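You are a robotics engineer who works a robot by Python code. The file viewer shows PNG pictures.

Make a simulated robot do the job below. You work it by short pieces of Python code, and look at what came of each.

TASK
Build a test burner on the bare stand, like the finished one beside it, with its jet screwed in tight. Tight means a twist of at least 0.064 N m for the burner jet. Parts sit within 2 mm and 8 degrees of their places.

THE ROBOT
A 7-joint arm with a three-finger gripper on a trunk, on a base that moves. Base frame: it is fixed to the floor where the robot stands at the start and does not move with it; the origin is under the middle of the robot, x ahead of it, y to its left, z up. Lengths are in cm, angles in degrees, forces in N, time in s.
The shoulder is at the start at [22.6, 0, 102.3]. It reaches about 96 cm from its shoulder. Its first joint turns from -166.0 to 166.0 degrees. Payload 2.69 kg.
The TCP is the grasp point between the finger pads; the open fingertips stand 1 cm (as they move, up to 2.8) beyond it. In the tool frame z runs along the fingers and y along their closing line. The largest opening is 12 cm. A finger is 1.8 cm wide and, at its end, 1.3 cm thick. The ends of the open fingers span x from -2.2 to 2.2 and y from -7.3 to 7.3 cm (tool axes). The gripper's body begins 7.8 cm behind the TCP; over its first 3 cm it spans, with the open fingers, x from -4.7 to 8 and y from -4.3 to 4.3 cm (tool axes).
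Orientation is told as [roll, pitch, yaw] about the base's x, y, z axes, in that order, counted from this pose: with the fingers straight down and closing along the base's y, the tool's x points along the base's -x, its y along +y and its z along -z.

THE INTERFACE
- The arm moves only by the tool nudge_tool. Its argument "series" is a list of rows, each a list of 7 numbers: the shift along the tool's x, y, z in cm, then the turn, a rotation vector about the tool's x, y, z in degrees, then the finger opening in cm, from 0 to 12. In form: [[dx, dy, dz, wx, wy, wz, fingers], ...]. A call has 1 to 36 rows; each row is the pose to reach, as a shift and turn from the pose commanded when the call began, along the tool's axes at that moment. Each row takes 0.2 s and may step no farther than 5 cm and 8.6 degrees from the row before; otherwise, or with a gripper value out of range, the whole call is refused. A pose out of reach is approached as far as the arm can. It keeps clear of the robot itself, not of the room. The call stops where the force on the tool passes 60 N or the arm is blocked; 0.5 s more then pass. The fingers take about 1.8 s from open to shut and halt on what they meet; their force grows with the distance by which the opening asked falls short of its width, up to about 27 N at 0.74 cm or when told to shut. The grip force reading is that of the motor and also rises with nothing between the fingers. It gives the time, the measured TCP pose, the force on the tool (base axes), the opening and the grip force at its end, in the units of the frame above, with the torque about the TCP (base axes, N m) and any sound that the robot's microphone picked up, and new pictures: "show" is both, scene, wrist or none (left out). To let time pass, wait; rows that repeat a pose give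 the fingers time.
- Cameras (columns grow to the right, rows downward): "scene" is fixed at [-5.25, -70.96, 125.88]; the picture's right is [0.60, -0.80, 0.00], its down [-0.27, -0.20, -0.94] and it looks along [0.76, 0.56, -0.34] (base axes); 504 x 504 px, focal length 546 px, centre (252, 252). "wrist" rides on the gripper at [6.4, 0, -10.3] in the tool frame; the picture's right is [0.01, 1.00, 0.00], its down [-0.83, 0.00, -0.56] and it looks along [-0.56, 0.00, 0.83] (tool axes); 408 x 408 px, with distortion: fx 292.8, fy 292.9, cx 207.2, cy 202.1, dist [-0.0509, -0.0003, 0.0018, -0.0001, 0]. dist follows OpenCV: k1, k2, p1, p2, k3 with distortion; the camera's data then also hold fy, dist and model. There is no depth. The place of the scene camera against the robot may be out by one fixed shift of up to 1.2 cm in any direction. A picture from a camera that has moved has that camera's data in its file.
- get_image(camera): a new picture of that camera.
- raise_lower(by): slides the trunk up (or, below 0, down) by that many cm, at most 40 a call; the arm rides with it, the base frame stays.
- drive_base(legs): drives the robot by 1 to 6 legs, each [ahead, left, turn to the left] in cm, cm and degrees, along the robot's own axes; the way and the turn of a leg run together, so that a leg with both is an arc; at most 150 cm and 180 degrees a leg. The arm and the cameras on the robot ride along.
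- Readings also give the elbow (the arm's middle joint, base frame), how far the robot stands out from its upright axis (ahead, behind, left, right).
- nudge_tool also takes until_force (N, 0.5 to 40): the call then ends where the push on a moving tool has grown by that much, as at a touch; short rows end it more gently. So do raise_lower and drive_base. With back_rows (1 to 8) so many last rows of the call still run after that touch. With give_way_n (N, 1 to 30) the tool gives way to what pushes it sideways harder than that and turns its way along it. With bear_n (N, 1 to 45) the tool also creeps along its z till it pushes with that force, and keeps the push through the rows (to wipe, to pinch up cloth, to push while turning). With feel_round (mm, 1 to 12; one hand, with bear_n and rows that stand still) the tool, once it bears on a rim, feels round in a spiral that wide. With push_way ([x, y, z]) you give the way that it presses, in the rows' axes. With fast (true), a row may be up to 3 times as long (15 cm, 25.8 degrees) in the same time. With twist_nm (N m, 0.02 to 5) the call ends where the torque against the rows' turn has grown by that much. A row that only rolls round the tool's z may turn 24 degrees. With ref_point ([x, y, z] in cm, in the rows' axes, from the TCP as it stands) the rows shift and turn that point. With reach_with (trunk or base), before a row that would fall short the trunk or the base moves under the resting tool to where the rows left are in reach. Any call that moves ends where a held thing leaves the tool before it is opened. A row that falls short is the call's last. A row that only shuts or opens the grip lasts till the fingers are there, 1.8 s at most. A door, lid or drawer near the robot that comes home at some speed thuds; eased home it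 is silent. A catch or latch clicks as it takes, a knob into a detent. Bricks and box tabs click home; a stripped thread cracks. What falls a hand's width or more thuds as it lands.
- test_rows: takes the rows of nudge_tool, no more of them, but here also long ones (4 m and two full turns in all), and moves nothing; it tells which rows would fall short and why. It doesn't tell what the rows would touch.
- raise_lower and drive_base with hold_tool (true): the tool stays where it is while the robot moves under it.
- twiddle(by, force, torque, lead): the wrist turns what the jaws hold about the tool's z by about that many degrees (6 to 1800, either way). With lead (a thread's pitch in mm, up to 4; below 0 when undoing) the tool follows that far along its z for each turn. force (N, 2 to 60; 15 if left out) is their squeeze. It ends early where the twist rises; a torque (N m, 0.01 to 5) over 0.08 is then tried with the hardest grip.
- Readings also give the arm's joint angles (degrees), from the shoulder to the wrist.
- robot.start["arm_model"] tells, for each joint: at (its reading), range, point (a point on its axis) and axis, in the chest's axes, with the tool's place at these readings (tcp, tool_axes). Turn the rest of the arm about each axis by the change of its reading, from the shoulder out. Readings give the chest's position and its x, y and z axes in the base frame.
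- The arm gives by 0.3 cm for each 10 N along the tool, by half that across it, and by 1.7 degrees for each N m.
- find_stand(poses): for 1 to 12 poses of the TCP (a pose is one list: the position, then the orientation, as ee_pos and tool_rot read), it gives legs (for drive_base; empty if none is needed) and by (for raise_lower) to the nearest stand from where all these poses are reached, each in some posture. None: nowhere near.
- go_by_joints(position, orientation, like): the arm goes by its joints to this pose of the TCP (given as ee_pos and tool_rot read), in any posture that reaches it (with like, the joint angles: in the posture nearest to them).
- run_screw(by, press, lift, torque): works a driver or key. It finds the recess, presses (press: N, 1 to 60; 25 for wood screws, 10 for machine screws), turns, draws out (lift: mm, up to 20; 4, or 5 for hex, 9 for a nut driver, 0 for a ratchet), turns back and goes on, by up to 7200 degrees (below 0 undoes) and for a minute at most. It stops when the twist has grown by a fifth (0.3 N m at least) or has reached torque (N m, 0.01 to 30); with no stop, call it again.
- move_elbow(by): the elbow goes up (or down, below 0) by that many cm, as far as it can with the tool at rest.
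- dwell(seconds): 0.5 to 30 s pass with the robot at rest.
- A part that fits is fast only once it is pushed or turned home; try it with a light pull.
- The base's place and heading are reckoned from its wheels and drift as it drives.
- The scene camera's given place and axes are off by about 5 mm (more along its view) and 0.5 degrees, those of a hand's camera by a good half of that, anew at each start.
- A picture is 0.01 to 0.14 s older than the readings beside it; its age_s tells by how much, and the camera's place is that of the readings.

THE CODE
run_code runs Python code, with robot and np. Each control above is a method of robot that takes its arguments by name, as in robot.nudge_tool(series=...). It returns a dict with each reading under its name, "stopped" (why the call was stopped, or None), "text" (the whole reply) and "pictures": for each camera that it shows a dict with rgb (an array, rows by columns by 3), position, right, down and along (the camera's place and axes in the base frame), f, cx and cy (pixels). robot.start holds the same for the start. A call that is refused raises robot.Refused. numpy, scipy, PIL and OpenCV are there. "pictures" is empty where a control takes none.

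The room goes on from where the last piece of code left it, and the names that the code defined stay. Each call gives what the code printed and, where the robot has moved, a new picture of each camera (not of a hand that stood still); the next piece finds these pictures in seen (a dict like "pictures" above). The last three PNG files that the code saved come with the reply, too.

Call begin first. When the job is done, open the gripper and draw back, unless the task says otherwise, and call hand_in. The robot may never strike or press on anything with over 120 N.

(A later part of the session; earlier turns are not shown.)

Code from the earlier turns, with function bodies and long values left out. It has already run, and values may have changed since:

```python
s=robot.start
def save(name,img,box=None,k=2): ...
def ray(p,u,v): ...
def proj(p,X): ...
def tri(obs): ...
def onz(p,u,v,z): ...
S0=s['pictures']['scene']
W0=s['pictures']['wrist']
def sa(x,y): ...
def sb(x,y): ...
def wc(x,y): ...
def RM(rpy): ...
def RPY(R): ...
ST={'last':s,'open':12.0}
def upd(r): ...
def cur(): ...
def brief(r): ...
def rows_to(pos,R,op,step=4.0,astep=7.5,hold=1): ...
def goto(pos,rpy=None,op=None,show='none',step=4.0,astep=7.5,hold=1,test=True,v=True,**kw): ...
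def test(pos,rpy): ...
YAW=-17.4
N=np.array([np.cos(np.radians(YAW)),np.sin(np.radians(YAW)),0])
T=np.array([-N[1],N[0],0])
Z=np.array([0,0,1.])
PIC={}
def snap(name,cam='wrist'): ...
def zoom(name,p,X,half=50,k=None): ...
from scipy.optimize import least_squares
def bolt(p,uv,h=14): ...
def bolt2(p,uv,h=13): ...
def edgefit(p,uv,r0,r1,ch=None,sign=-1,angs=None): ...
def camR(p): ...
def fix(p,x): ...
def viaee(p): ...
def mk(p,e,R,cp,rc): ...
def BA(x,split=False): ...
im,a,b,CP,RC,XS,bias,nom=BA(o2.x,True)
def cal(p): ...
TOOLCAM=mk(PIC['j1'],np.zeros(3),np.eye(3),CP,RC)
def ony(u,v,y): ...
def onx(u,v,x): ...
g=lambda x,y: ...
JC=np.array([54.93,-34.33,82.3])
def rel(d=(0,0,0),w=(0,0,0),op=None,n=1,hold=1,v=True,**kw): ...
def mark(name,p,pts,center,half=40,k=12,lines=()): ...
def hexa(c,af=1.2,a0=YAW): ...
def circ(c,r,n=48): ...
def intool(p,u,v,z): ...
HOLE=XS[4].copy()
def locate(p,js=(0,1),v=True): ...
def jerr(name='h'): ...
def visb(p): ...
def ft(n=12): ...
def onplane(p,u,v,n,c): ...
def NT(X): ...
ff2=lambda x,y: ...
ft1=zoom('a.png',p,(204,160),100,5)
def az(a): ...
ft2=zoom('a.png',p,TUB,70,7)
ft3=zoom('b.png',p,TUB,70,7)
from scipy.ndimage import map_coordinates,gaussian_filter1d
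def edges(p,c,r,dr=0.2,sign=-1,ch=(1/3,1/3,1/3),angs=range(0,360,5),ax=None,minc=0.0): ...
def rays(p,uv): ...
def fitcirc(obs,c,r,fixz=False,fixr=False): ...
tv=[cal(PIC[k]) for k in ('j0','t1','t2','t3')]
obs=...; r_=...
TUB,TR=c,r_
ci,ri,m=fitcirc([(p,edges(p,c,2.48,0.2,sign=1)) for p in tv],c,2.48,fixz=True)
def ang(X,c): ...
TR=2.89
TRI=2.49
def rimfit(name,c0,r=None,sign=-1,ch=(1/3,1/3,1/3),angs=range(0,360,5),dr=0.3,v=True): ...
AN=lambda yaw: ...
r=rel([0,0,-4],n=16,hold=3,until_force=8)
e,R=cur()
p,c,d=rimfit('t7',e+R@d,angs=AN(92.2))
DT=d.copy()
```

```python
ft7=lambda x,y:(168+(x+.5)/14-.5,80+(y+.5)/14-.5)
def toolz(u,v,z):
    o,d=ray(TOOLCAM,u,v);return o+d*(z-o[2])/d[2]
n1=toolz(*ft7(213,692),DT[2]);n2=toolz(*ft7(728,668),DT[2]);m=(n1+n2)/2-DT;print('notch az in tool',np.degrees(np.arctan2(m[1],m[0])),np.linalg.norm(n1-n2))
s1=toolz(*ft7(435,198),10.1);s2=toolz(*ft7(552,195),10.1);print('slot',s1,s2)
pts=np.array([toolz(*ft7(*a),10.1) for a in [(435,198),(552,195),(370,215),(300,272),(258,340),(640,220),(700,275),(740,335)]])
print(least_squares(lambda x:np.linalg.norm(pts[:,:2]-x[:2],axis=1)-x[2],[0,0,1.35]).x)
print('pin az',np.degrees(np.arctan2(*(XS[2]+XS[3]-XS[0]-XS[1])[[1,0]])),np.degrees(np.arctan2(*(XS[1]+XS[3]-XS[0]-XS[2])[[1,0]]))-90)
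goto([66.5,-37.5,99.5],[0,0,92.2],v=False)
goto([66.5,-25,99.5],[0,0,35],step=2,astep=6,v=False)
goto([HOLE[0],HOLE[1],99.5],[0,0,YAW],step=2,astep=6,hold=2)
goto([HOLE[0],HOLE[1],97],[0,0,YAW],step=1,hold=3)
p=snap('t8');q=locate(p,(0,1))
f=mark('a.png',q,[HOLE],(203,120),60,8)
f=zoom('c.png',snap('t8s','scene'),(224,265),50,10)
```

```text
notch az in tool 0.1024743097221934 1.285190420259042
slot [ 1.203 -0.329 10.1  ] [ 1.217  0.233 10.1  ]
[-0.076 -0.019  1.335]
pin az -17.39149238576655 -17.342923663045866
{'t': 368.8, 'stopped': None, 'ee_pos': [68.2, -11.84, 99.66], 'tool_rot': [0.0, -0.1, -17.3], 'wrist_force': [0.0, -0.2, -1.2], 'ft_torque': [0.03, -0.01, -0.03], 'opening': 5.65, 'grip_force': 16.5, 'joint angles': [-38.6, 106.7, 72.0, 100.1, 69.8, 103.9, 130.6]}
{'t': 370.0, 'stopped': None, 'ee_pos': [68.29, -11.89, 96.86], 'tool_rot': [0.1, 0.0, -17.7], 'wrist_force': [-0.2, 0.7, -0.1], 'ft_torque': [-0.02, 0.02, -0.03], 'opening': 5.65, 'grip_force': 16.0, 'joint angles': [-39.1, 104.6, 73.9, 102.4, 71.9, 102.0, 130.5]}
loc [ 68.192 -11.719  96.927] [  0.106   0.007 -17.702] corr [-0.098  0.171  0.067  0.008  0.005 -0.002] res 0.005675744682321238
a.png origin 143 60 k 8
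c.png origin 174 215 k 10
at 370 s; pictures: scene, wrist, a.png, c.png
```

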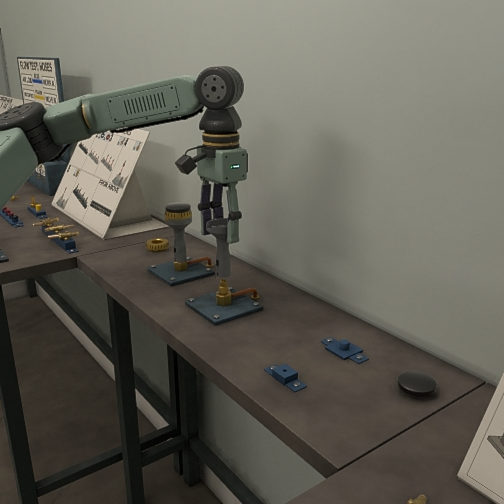

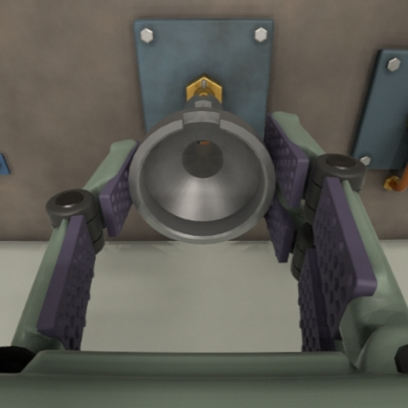

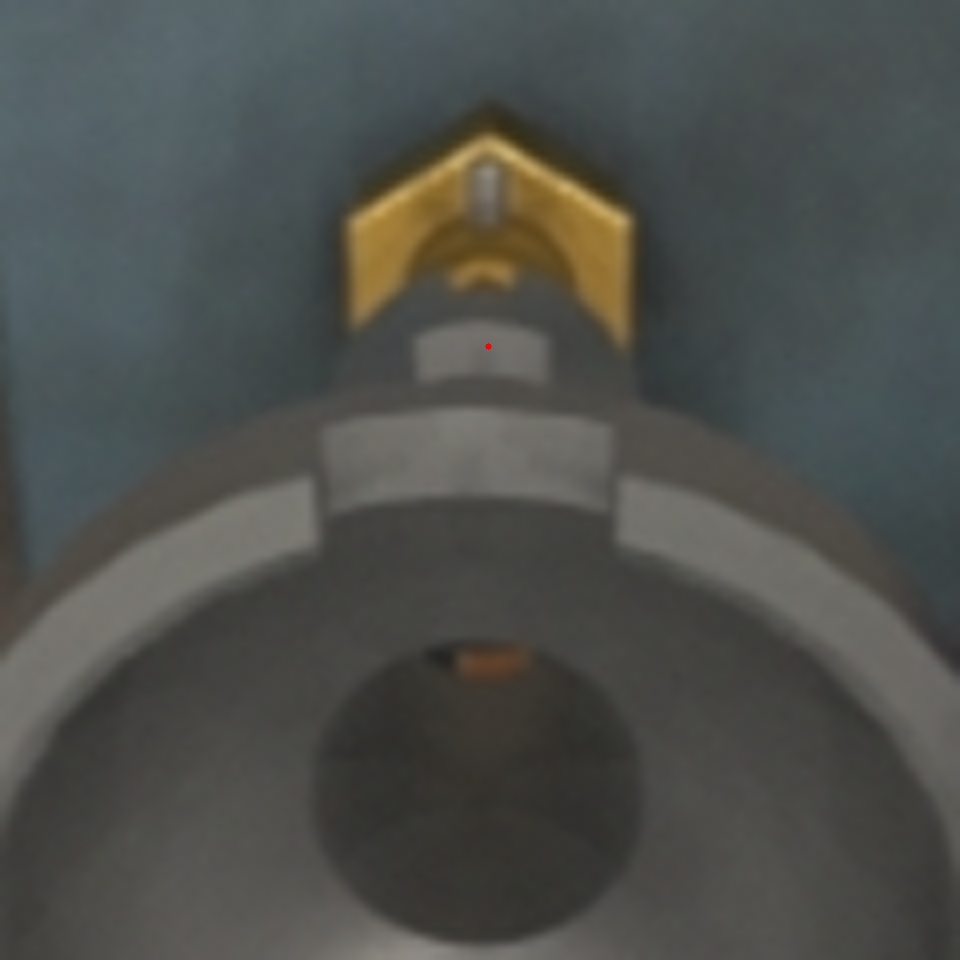

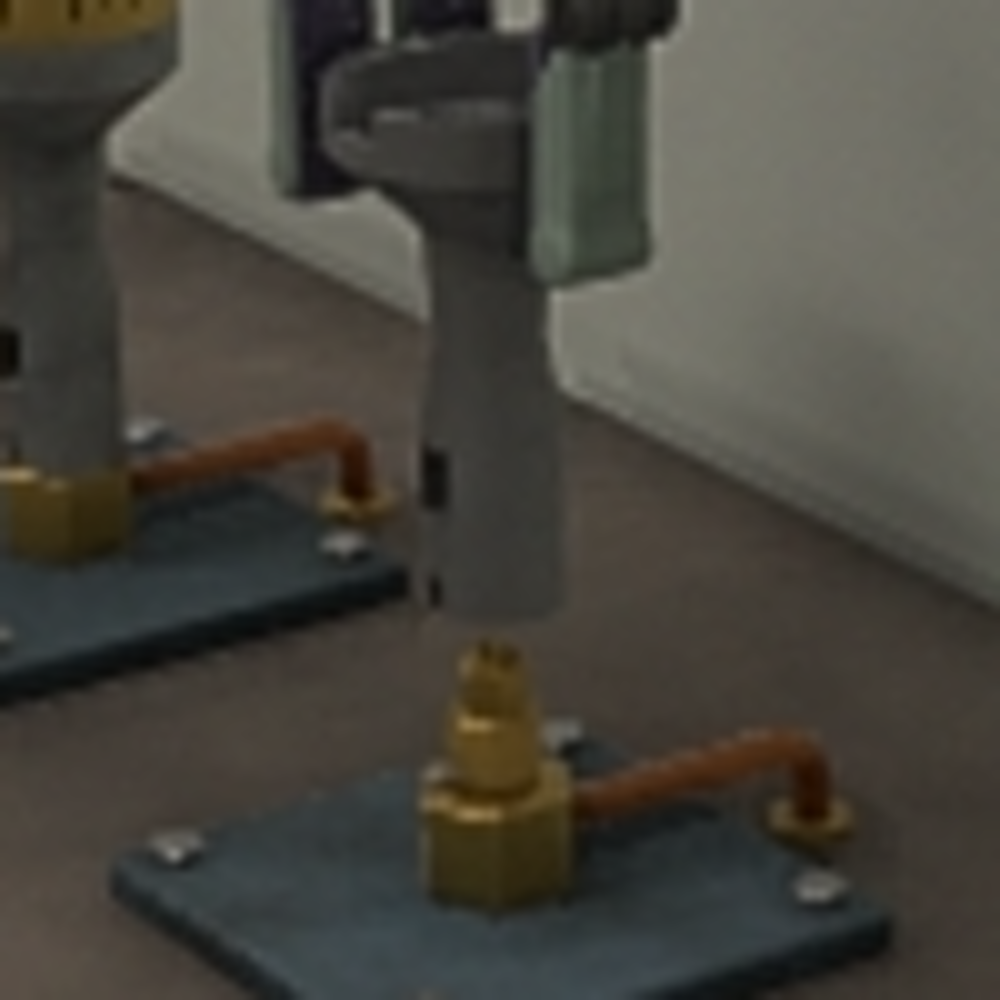

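```python
FOOT=np.array([-0.04,-0.02,10.1])
def terr(name='t'):
    q=locate(snap(name),(0,1)); e,R=q['ee']; err=HOLE-(e+R@FOOT); print('foot err',err); return q,err,R
e,R=q['ee']; err=HOLE-(e+R@FOOT); print(err)
rel(R.T@np.array([err[0],err[1],95.05-e[2]]),[0,0,-0.3],n=8,hold=3,until_force=3)
q,err,R=terr()
for it in range(3):
    if np.hypot(*err[:2])<0.05: break
    rel(R.T@(err*[.6,.6,0]),hold=3,v=False); q,err,R=terr()
r=rel([0,0,2.4],n=24,hold=0,until_force=4)
q,err,R=terr('t9'); print(ft(3))
f=mark('a.png',q,[HOLE],(203,120),40,12)
f=zoom('c.png',snap('t9s','scene'),(224,265),50,10)
```

```text
[-0.026  0.004 -2.237]
{'t': 372.4, 'stopped': None, 'ee_pos': [68.19, -11.67, 94.99], 'tool_rot': [0.1, 0.0, -17.2], 'wrist_force': [0.4, -0.7, -0.7], 'ft_torque': [-0.02, 0.02, 0.01], 'opening': 5.65, 'grip_force': 15.6, 'joint angles': [-39.6, 103.3, 75.4, 103.9, 73.4, 100.6, 129.6]}
loc [ 68.157 -11.643  95.045] [  0.1     0.002 -17.188] corr [-0.033  0.027  0.055  0.     0.002  0.012] res 0.007888337023807424
foot err [ 0.009 -0.071 -0.356]
loc [ 68.16  -11.645  95.056] [  0.1     0.003 -17.199] corr [-0.04   0.025  0.066  0.001  0.002  0.001] res 0.0035206407483201474
foot err [ 0.006 -0.069 -0.367]
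loc [ 68.226 -11.728  95.014] [  0.097   0.003 -17.186] corr [-0.054 -0.038  0.084 -0.002  0.003  0.014] res 0.00903931506699962
foot err [-0.061  0.014 -0.325]
loc [ 68.224 -11.724  95.023] [  0.097   0.003 -17.182] corr [-0.056 -0.034  0.093 -0.002  0.004  0.018] res 0.01123970692417231
foot err [-0.059  0.011 -0.334]
{'t': 380.3, 'stopped': "stopped in row 23: the force on the tool changed by as much as was asked; the commanded pose now lies on the row's line, as far along as the tool got", 'ee_pos': [68.14, -11.62, 93.1], 'tool_rot': [0.1, 0.0, -17.2], 'wrist_force': [-0.6, 0.2, 1.2], 'ft_torque': [0.07, 0.0, -0.01], 'opening': 5.65, 'grip_force': 16.1, 'joint angles': [-39.8, 101.9, 77.0, 105.3, 75.0, 99.2, 129.2]}
loc [ 68.135 -11.659  93.103] [  0.096  -0.    -17.169] corr [-0.005 -0.039  0.003 -0.004  0.001  0.031] res 0.018592891196028916
foot err [ 0.03  -0.054  1.586]
(array([0.01 , 0.043, 0.017]), array([ 0.   , -0.017,  0.007]), np.float64(0.014401645996461912))
a.png origin 163 80 k 12
c.png origin 174 215 k 10
at 382 s; pictures: scene, wrist, a.png, c.png
```

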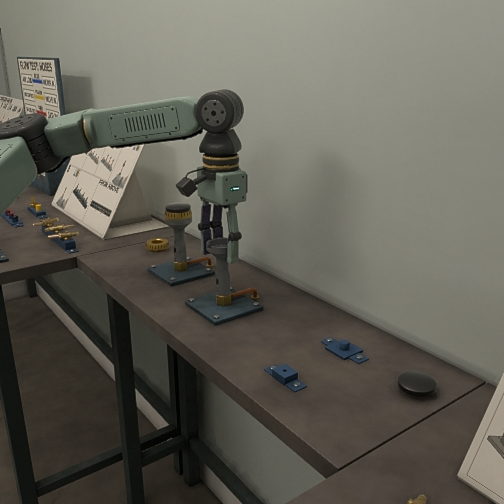

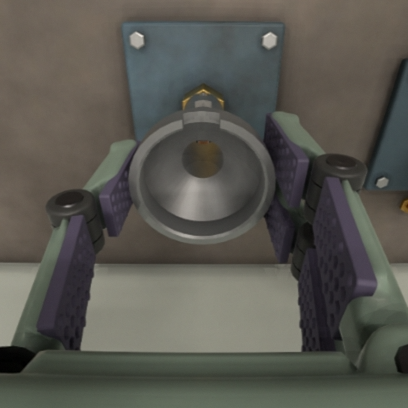

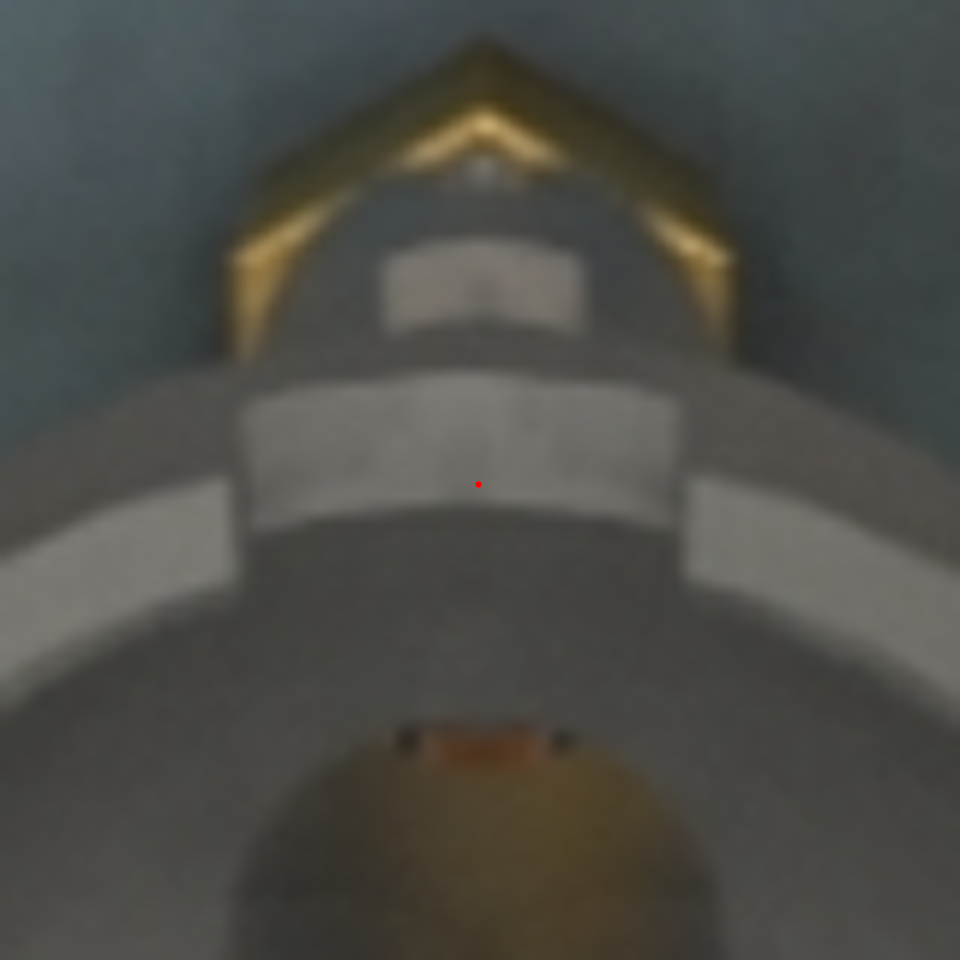

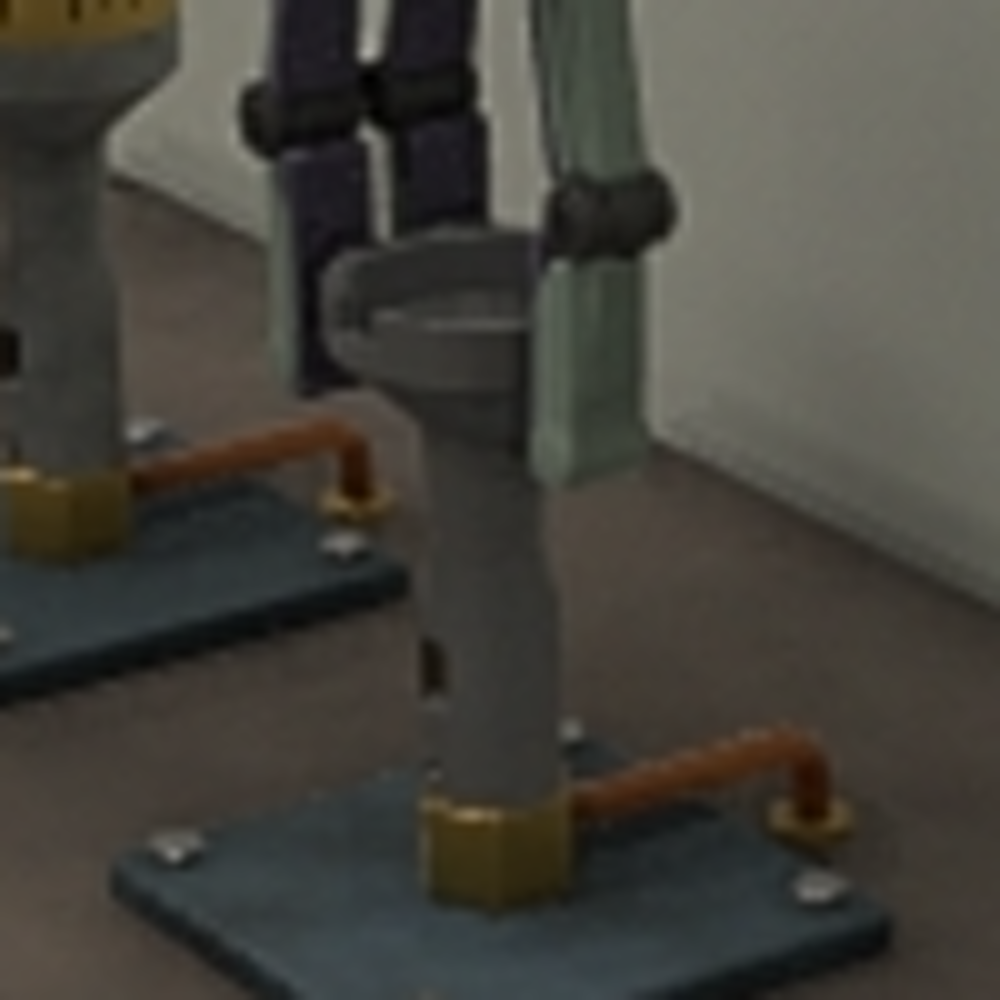

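```python
r=rel([0,0,0.2],n=4,hold=3,until_force=8); print(r.get('mean force'))
q,err,R=terr()
rel([0,0,-0.15],hold=2,v=False)
rel(op=8.5,hold=3)
rel([0,0,-4.5],n=3,hold=3,until_force=4)
p=snap('t10');q=locate(p,(0,1))
c=np.array([HOLE[0],HOLE[1],93.35])
for it in range(3):
    uv=edges(q,c,TR,0.2); c,_,m=fitcirc([(q,uv)],c,TR,fixr=True)
print('rim',c,m,c-HOLE); RIM=c.copy()
f=mark('a.png',q,[c],c,70,7,lines=[circ(c,TR)])
tp=HOLE-7.6*N; tp[2]=98
goto(tp,[0,-10,YAW],op=12,v=False)
tp[2]=92
goto(tp,[0,-35,YAW],hold=3)
p=snap('t11'); f=zoom('b.png',p,(207,215),140,4)
```

```text
{'t': 383.4, 'stopped': None, 'ee_pos': [68.15, -11.67, 93.1], 'tool_rot': [0.4, 0.0, -17.1], 'wrist_force': [-0.1, 1.7, 3.7], 'ft_torque': [0.12, -0.03, 0.03], 'opening': 5.65, 'grip_force': 16.1, 'joint angles': [-39.7, 101.9, 77.1, 105.2, 75.1, 99.2, 129.1]}
[-0.36, 0.55, 4.92]
loc [ 68.141 -11.741  93.099] [  0.4    -0.    -17.126] corr [-0.009 -0.071 -0.001 -0.001 -0.    -0.026] res 0.01632709498191076
foot err [ 0.008 -0.024  1.59 ]
{'t': 385.4, 'stopped': None, 'ee_pos': [68.16, -11.67, 92.96], 'tool_rot': [0.0, 0.0, -17.2], 'wrist_force': [-0.3, -0.6, 0.5], 'ft_torque': [-0.02, -0.01, 0.0], 'opening': 8.44, 'grip_force': 0.0, 'joint angles': [-39.8, 101.8, 77.1, 105.3, 75.1, 99.1, 129.2]}
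{'t': 388.0, 'stopped': None, 'ee_pos': [68.26, -11.62, 97.5], 'tool_rot': [0.0, 0.0, -17.2], 'wrist_force': [0.2, 0.1, -0.5], 'ft_torque': [-0.04, -0.01, -0.04], 'opening': 8.44, 'grip_force': 0.0, 'joint angles': [-39.0, 105.1, 73.4, 101.9, 71.5, 102.6, 130.1]}
loc [ 68.198 -11.611  97.583] [ -0.002   0.004 -17.181] corr [-0.062  0.009  0.083 -0.001  0.004  0.019] res 0.014057391963810062
rim [ 68.118 -11.663  93.458] 0.004738379309945362 [-0.084  0.065  8.869]
a.png origin 131 74 k 7
{'t': 390.6, 'stopped': None, 'ee_pos': [61.14, -9.42, 91.95], 'tool_rot': [0.0, -35.0, -17.3], 'wrist_force': [-0.2, 0.3, 0.0], 'ft_torque': [0.01, 0.01, -0.02], 'opening': 11.97, 'grip_force': 0.0, 'joint angles': [-61.9, 96.1, 71.2, 146.0, 103.6, 82.5, 110.6]}
b.png origin 67 75 k 4
at 391 s; pictures: scene, wrist, a.png, b.png
```

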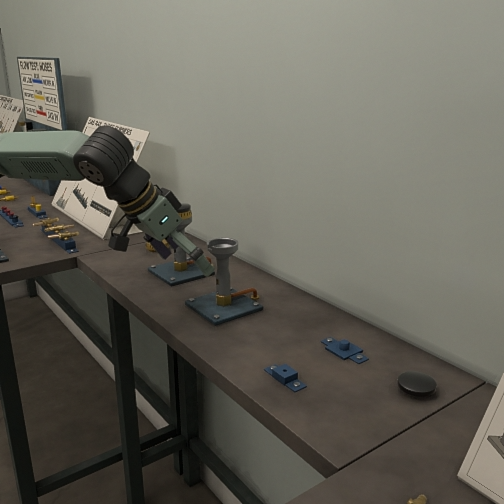

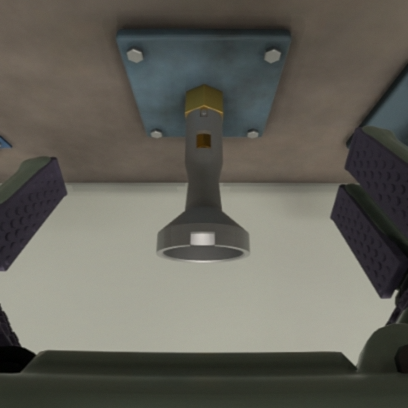

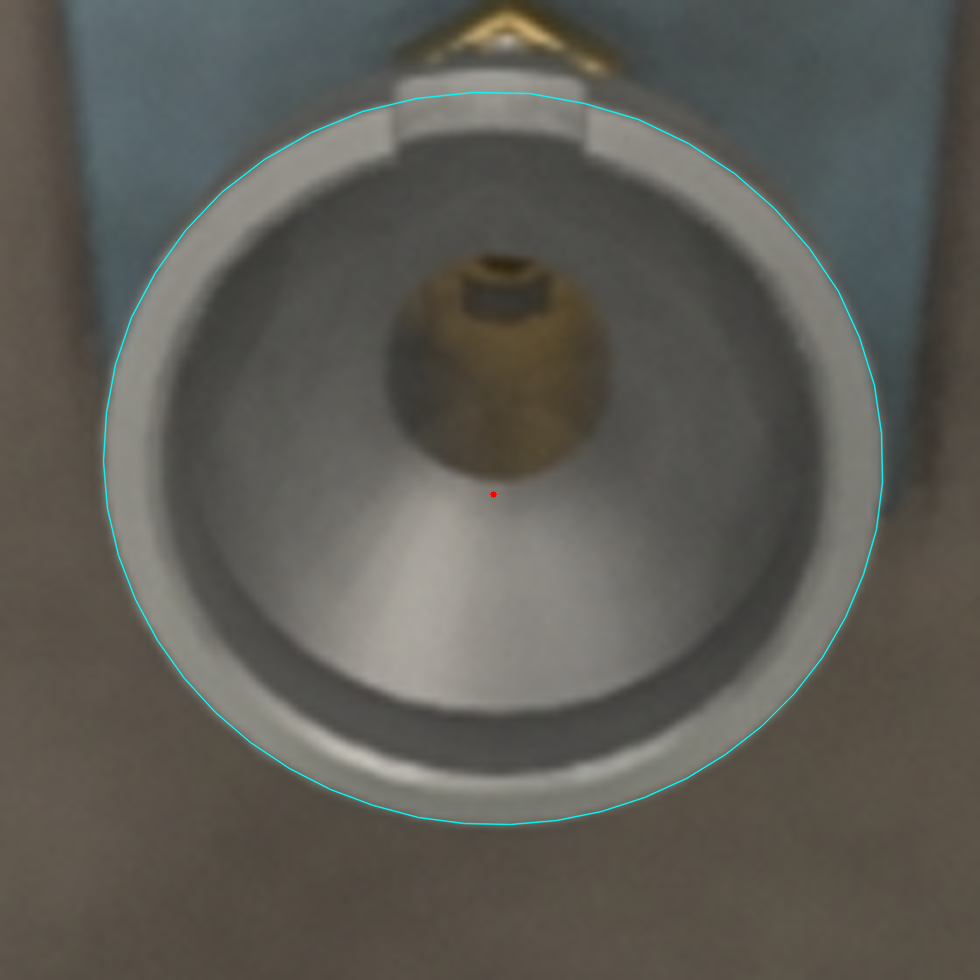

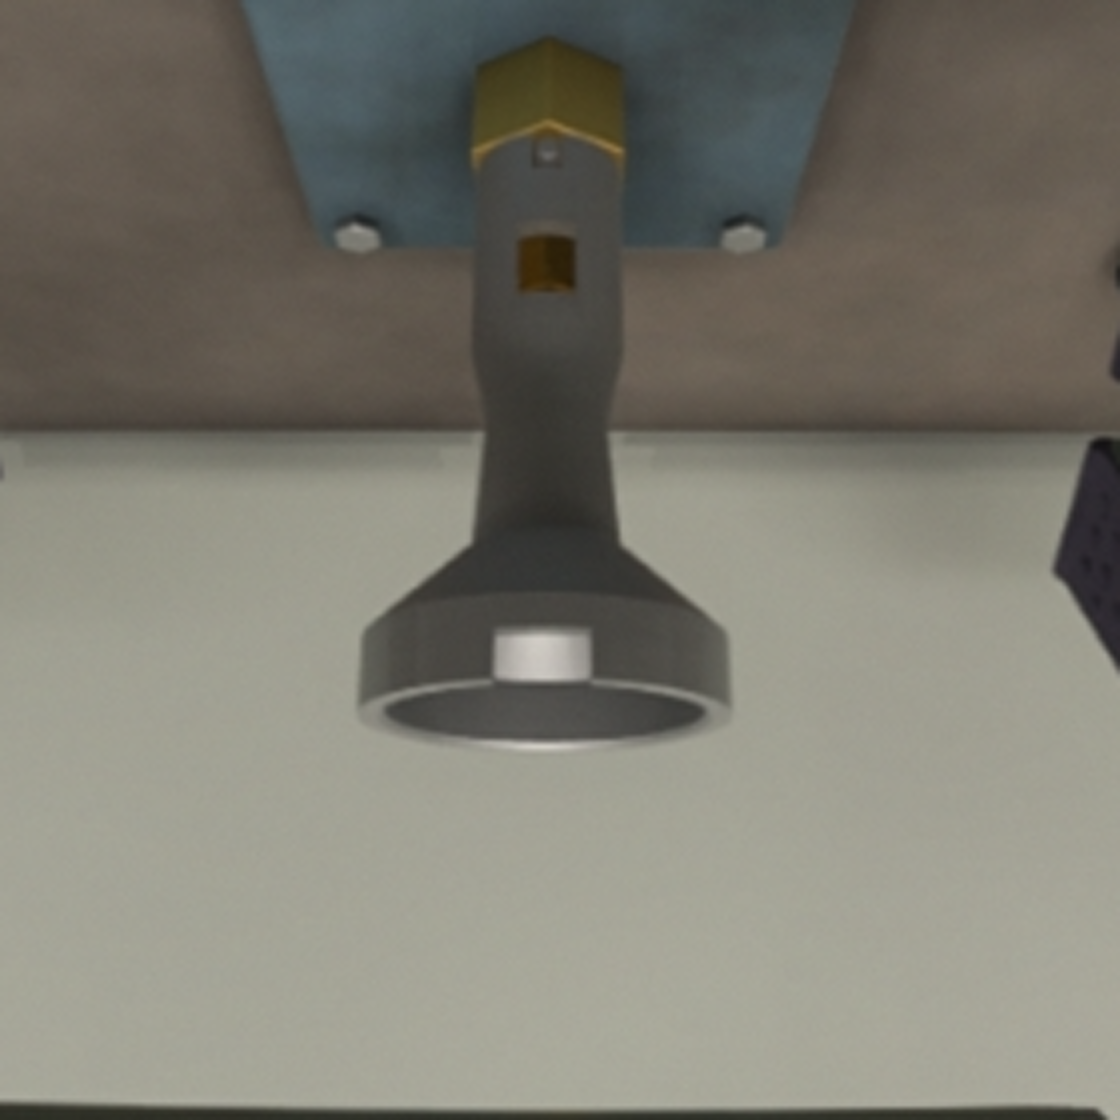

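```python
P3=[XS[0],XS[1],XS[3],XS[2],HOLE,JC+0.45*Z,np.array([67.45,-37.77,90.85]),74.85*N+24.85*T+81.35*Z,74.9*N+33.67*T+81.35*Z]
P2=[sa(518,817),sa(370,716),sa(601,652),sa(756,744),sa(560,633),sb(174,513),sb(490,158),sa(470,537),sa(350,468)]
o=least_squares(lambda x:np.r_[(proj(fix(S0,x),P3)-np.array(P2)).ravel()/0.3,x[:3]/1,x[3:]/0.5],np.zeros(6));SX=o.x;print(SX,np.abs(o.fun[:-6]).max()*.3)
SC=fix(S0,SX)
a=onz(SC,104,238.5,80.1);print('easel front foot',NT(a),'back',NT(onz(SC,168,227,80.1)))
print('easel top',NT(onplane(SC,149,131.5,T,a@T)))
X,e=tri([(SC,*sa(165,367)),(cal({**W0,'ee':(np.array(s['ee_pos']),RM(s['tool_rot']))}),*wc(772,447))]);print('ring',X,NT(X),e);RING=X
print('cap',onz(SC,*sb(837,610),81.6),NT(onz(SC,*sb(837,610),81.6)))
print('right easel',NT(onz(SC,459,474,80.1)))
tp=HOLE-9*N; tp[2]=103
goto(tp,[0,0,YAW],v=False)
tp=RING-8*N;tp[2]=103
test(tp,[0,0,YAW])
r=goto(tp,[0,0,YAW],hold=3);print(r['elbow'],NT(r['elbow']))
p=cal(snap('r0'));save('a.png',p['rgb'],k=2.5)
```

```text
[ 1.065  0.123 -0.699 -0.093  0.264 -0.497] 0.45275765641514454
easel front foot [65.584 61.231 80.1  ] back [84.033 60.751 80.1  ]
easel top [ 80.046  61.231 106.59 ]
ring [83.873 22.17  82.178] [73.405 46.237 82.178] [0.014 0.014]
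cap [ 63.77  -51.482  81.6  ] [ 76.247 -30.057  81.6  ]
right easel [ 66.598 -43.787  80.1  ]
would fall short: row 9, 10 (row 9: joint 6, 7 at its end (1 is at the shoulder); short by 3.0 cm and 0.0 degrees; another posture of the arm reaches the last pose; with reach_with the robot looks for a place from which the rows are in reach)
{'t': 394.4, 'stopped': None, 'ee_pos': [73.31, 18.35, 102.96], 'tool_rot': [0.1, 0.0, -17.5], 'wrist_force': [0.1, -0.2, 0.7], 'ft_torque': [0.01, -0.02, 0.0], 'opening': 11.97, 'grip_force': 0.0, 'joint angles': [-60.9, 102.0, 66.6, 81.3, 80.8, 114.6, 172.7]}
[42.48, 29.02, 110.84] [ 31.858  40.395 110.84 ]
at 394 s; pictures: scene, wrist, a.png
```

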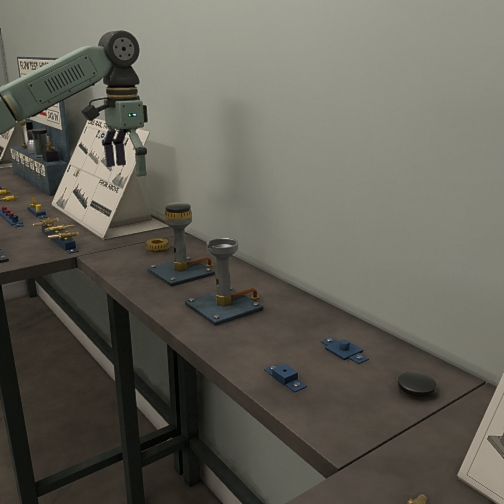

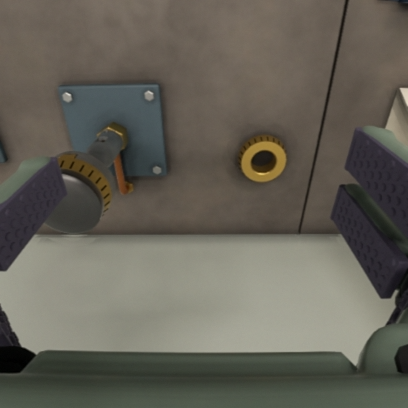

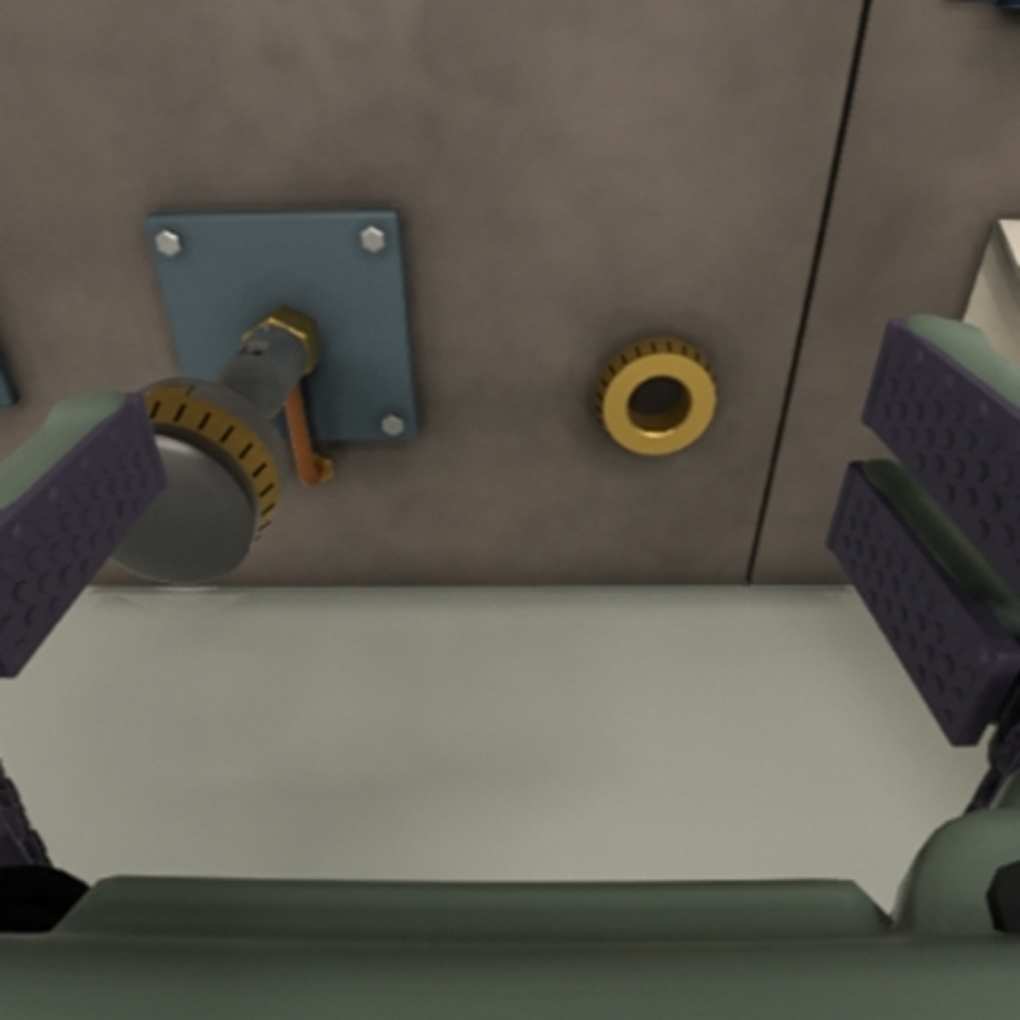

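```python
def ok(pos,rpy):
    R=np.array(rpy) if np.ndim(rpy)==2 else RM(rpy)
    t=robot.test_rows(series=rows_to(pos,R,ST['open'],hold=0))['text']
    if 'every row' not in t: print(t); return False
    return True
def go(pos,rpy,**k):
    assert ok(pos,rpy),'not in reach'
    return goto(pos,rpy,**k)
r=rel(w=[0,0,-35],n=5,hold=2)
tp=RING-4*N;tp[2]=100
go(tp,[0,0,18],op=8.5)
tp=RING-2*az(18);tp[2]=88
r=go(tp,[0,0,18],hold=3);print(r['elbow'])
p=cal(snap('r1'));fr1=zoom('a.png',p,RING,70,7)
```

```text
{'t': 395.8, 'stopped': None, 'ee_pos': [73.31, 18.68, 102.82], 'tool_rot': [0.0, 0.0, 17.9], 'wrist_force': [-0.3, -0.2, -0.1], 'ft_torque': [-0.01, 0.03, 0.0], 'opening': 11.97, 'grip_force': 0.1, 'joint angles': [-63.5, 108.5, 73.8, 80.9, 73.4, 108.1, 139.4]}
{'t': 396.9, 'stopped': None, 'ee_pos': [79.96, 23.52, 99.98], 'tool_rot': [-0.1, 0.1, 17.7], 'wrist_force': [0.3, 0.3, 0.4], 'ft_torque': [0.02, 0.0, -0.02], 'opening': 8.44, 'grip_force': 0.0, 'joint angles': [-54.0, 106.4, 79.8, 60.6, 80.1, 106.6, 152.7]}
{'t': 398.4, 'stopped': None, 'ee_pos': [82.28, 21.32, 87.83], 'tool_rot': [0.0, 0.0, 17.7], 'wrist_force': [0.3, -0.8, -0.1], 'ft_torque': [-0.01, 0.02, 0.0], 'opening': 8.44, 'grip_force': 0.1, 'joint angles': [-53.4, 97.3, 85.3, 66.6, 85.1, 97.0, 148.4]}
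[46.67, 26.8, 106.55]
a.png origin 138 93 k 7
at 398 s; pictures: scene, wrist, a.png
```

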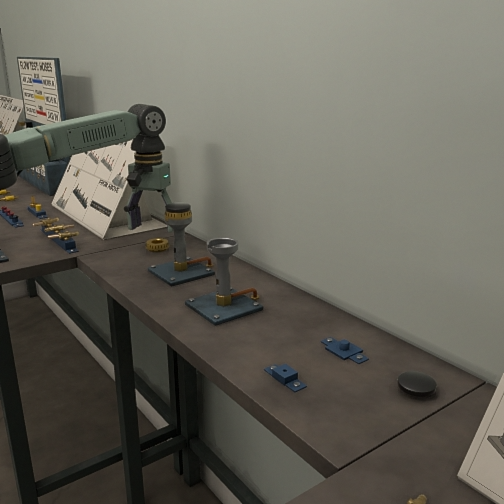

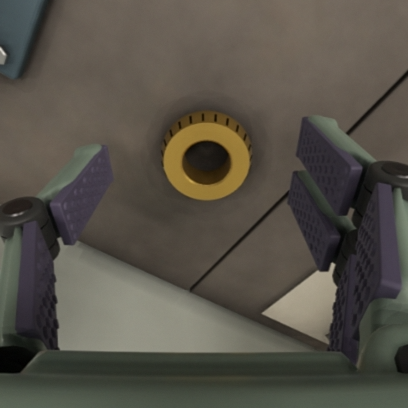

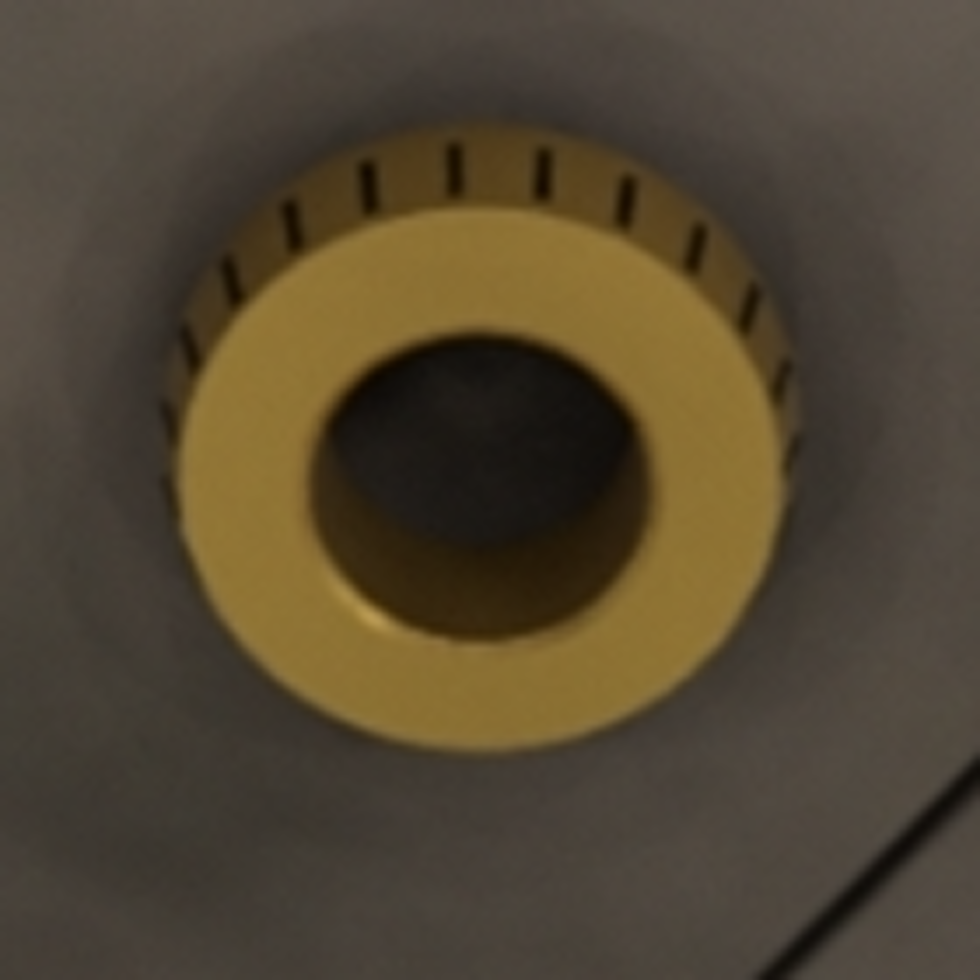

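```python
RV=[cal(PIC['r1'])]
for yaw in (100,160,220):
    tp=RING-1.0*az(yaw);tp[2]=87
    r=go(tp,[0,0,yaw],op=8,hold=3,until_force=10)
    assert not r['stopped']
    RV.append(cal(snap('r%d'%yaw)))
    zoom('%d.png'%yaw,RV[-1],RING,70,7)
```

```text
{'t': 401.4, 'stopped': None, 'ee_pos': [83.98, 21.36, 87.33], 'tool_rot': [0.0, -0.3, 100.4], 'wrist_force': [0.0, 0.1, 0.1], 'ft_torque': [-0.04, -0.02, 0.0], 'opening': 7.95, 'grip_force': 0.0, 'joint angles': [-50.0, 98.2, 88.4, 61.3, 83.8, 95.3, 68.0]}
100.png origin 132 81 k 7
{'t': 403.8, 'stopped': None, 'ee_pos': [84.84, 21.74, 86.93], 'tool_rot': [0.0, 0.1, 160.1], 'wrist_force': [-0.9, 0.3, -0.5], 'ft_torque': [0.01, -0.04, -0.02], 'opening': 7.95, 'grip_force': 0.0, 'joint angles': [-48.5, 98.8, 90.5, 57.8, 82.3, 94.1, 10.3]}
160.png origin 131 89 k 7
{'t': 406.2, 'stopped': None, 'ee_pos': [84.58, 22.86, 86.96], 'tool_rot': [0.1, 0.1, -140.3], 'wrist_force': [0.9, 0.2, 0.6], 'ft_torque': [0.01, -0.02, -0.02], 'opening': 7.95, 'grip_force': 0.1, 'joint angles': [-49.0, 99.9, 92.6, 57.0, 80.3, 93.1, -47.7]}
220.png origin 134 87 k 7
at 406 s; pictures: scene, wrist, 100.png, 160.png, 220.png
```

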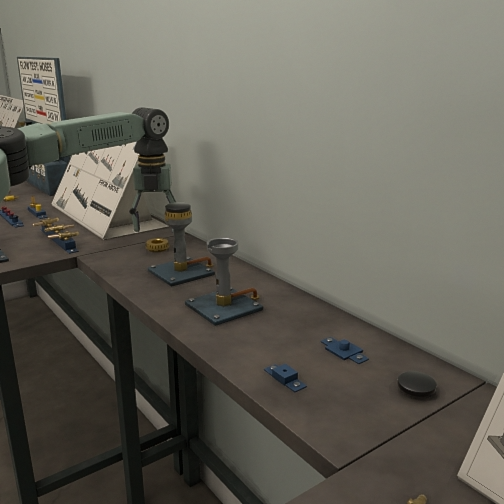

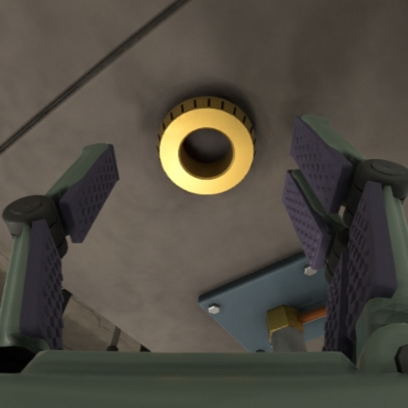

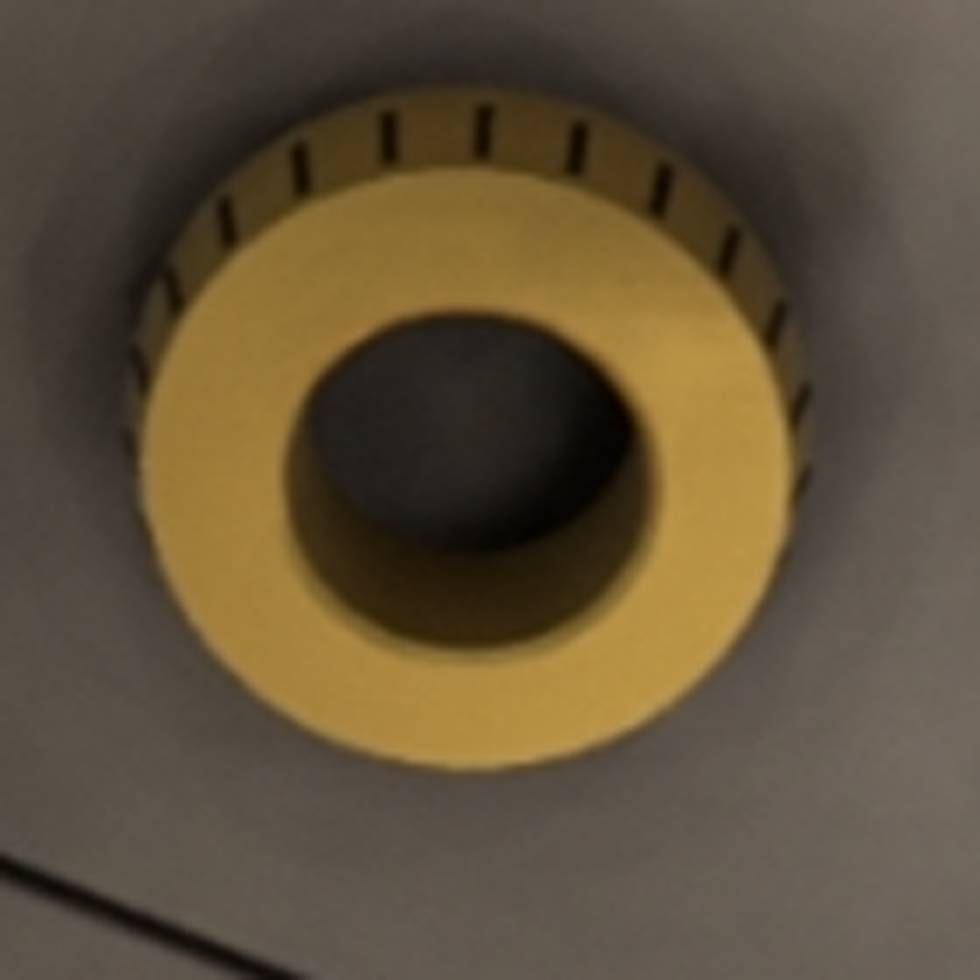

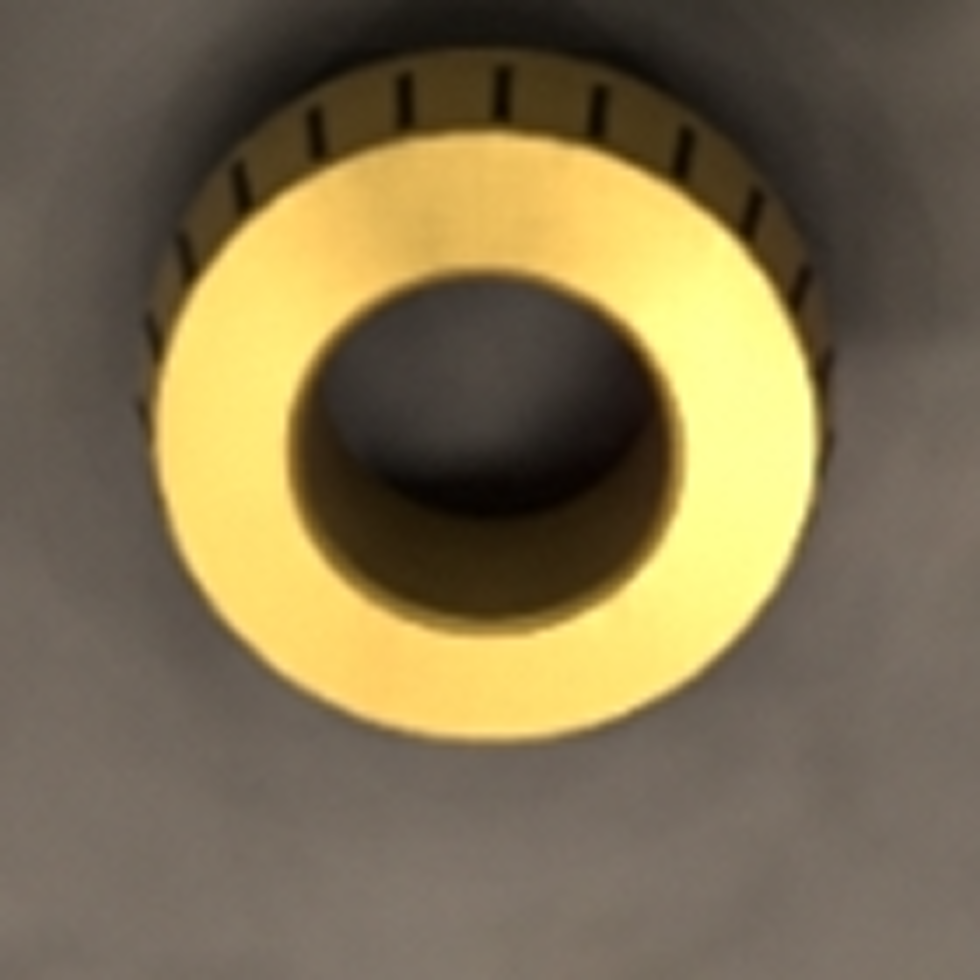

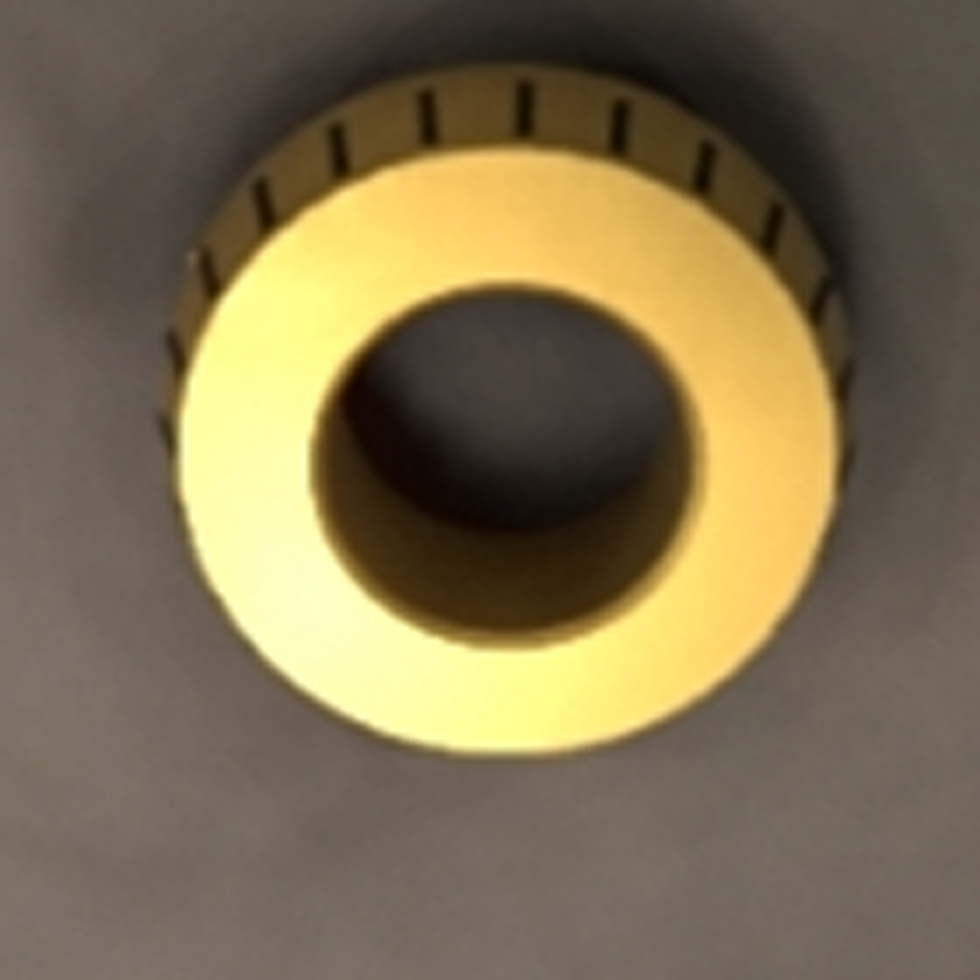

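```python
yaw=292
tp=RING-1.5*az(yaw);tp[2]=86.5
r=go(tp,[0,0,yaw],op=8,hold=3,until_force=10)
RV.append(cal(snap('r%d'%yaw)))
fr5=zoom('a.png',RV[-1],RING,70,7)
YB=(0.7,0.3,-1.0)
c,r_=RING.copy(),2.7
for it in range(3):
    obs=[(p,edges(p,c,r_,0.3 if it==0 else 0.2,ch=YB)) for p in RV]; c,r_,m=fitcirc(obs,c,r_);print(c,r_,m)
RING,RR=c,r_
for p,uv in obs: print('single',fitcirc([(p,uv)],c,r_,fixr=True))
print(fitcirc([(p,edges(p,c,1.55,0.2,sign=1,ch=YB)) for p in RV],c,1.55,fixz=True))
```

```text
{'t': 409.0, 'stopped': None, 'ee_pos': [83.26, 23.6, 86.42], 'tool_rot': [-0.1, -0.1, -68.0], 'wrist_force': [-1.4, -0.3, -0.6], 'ft_torque': [0.01, -0.01, -0.01], 'opening': 7.95, 'grip_force': 0.0, 'joint angles': [-51.7, 101.6, 95.8, 60.7, 76.9, 90.8, -120.5]}
a.png origin 133 101 k 7
[84.046 22.175 82.052] 2.647559578115844 0.036556747081736285
[84.057 22.183 82.012] 2.6399111879580066 0.03391777356481174
[84.057 22.181 82.012] 2.640775067145989 0.03510445697274789
single (array([84.158, 22.114, 81.787]), np.float64(2.640775067145989), np.float64(0.0064468697429300725))
single (array([84.083, 22.262, 82.034]), np.float64(2.640775067145989), np.float64(0.004043825968656156))
single (array([84.086, 22.171, 82.058]), np.float64(2.640775067145989), np.float64(0.008776491454124846))
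single (array([84.017, 22.167, 82.081]), np.float64(2.640775067145989), np.float64(0.008124710315760009))
single (array([84.066, 22.159, 81.917]), np.float64(2.640775067145989), np.float64(0.006833061577432131))
(array([84.056, 22.21 , 82.012]), np.float64(1.5163426725405345), np.float64(0.03171788318495816))
at 409 s; pictures: scene, wrist, a.png
```

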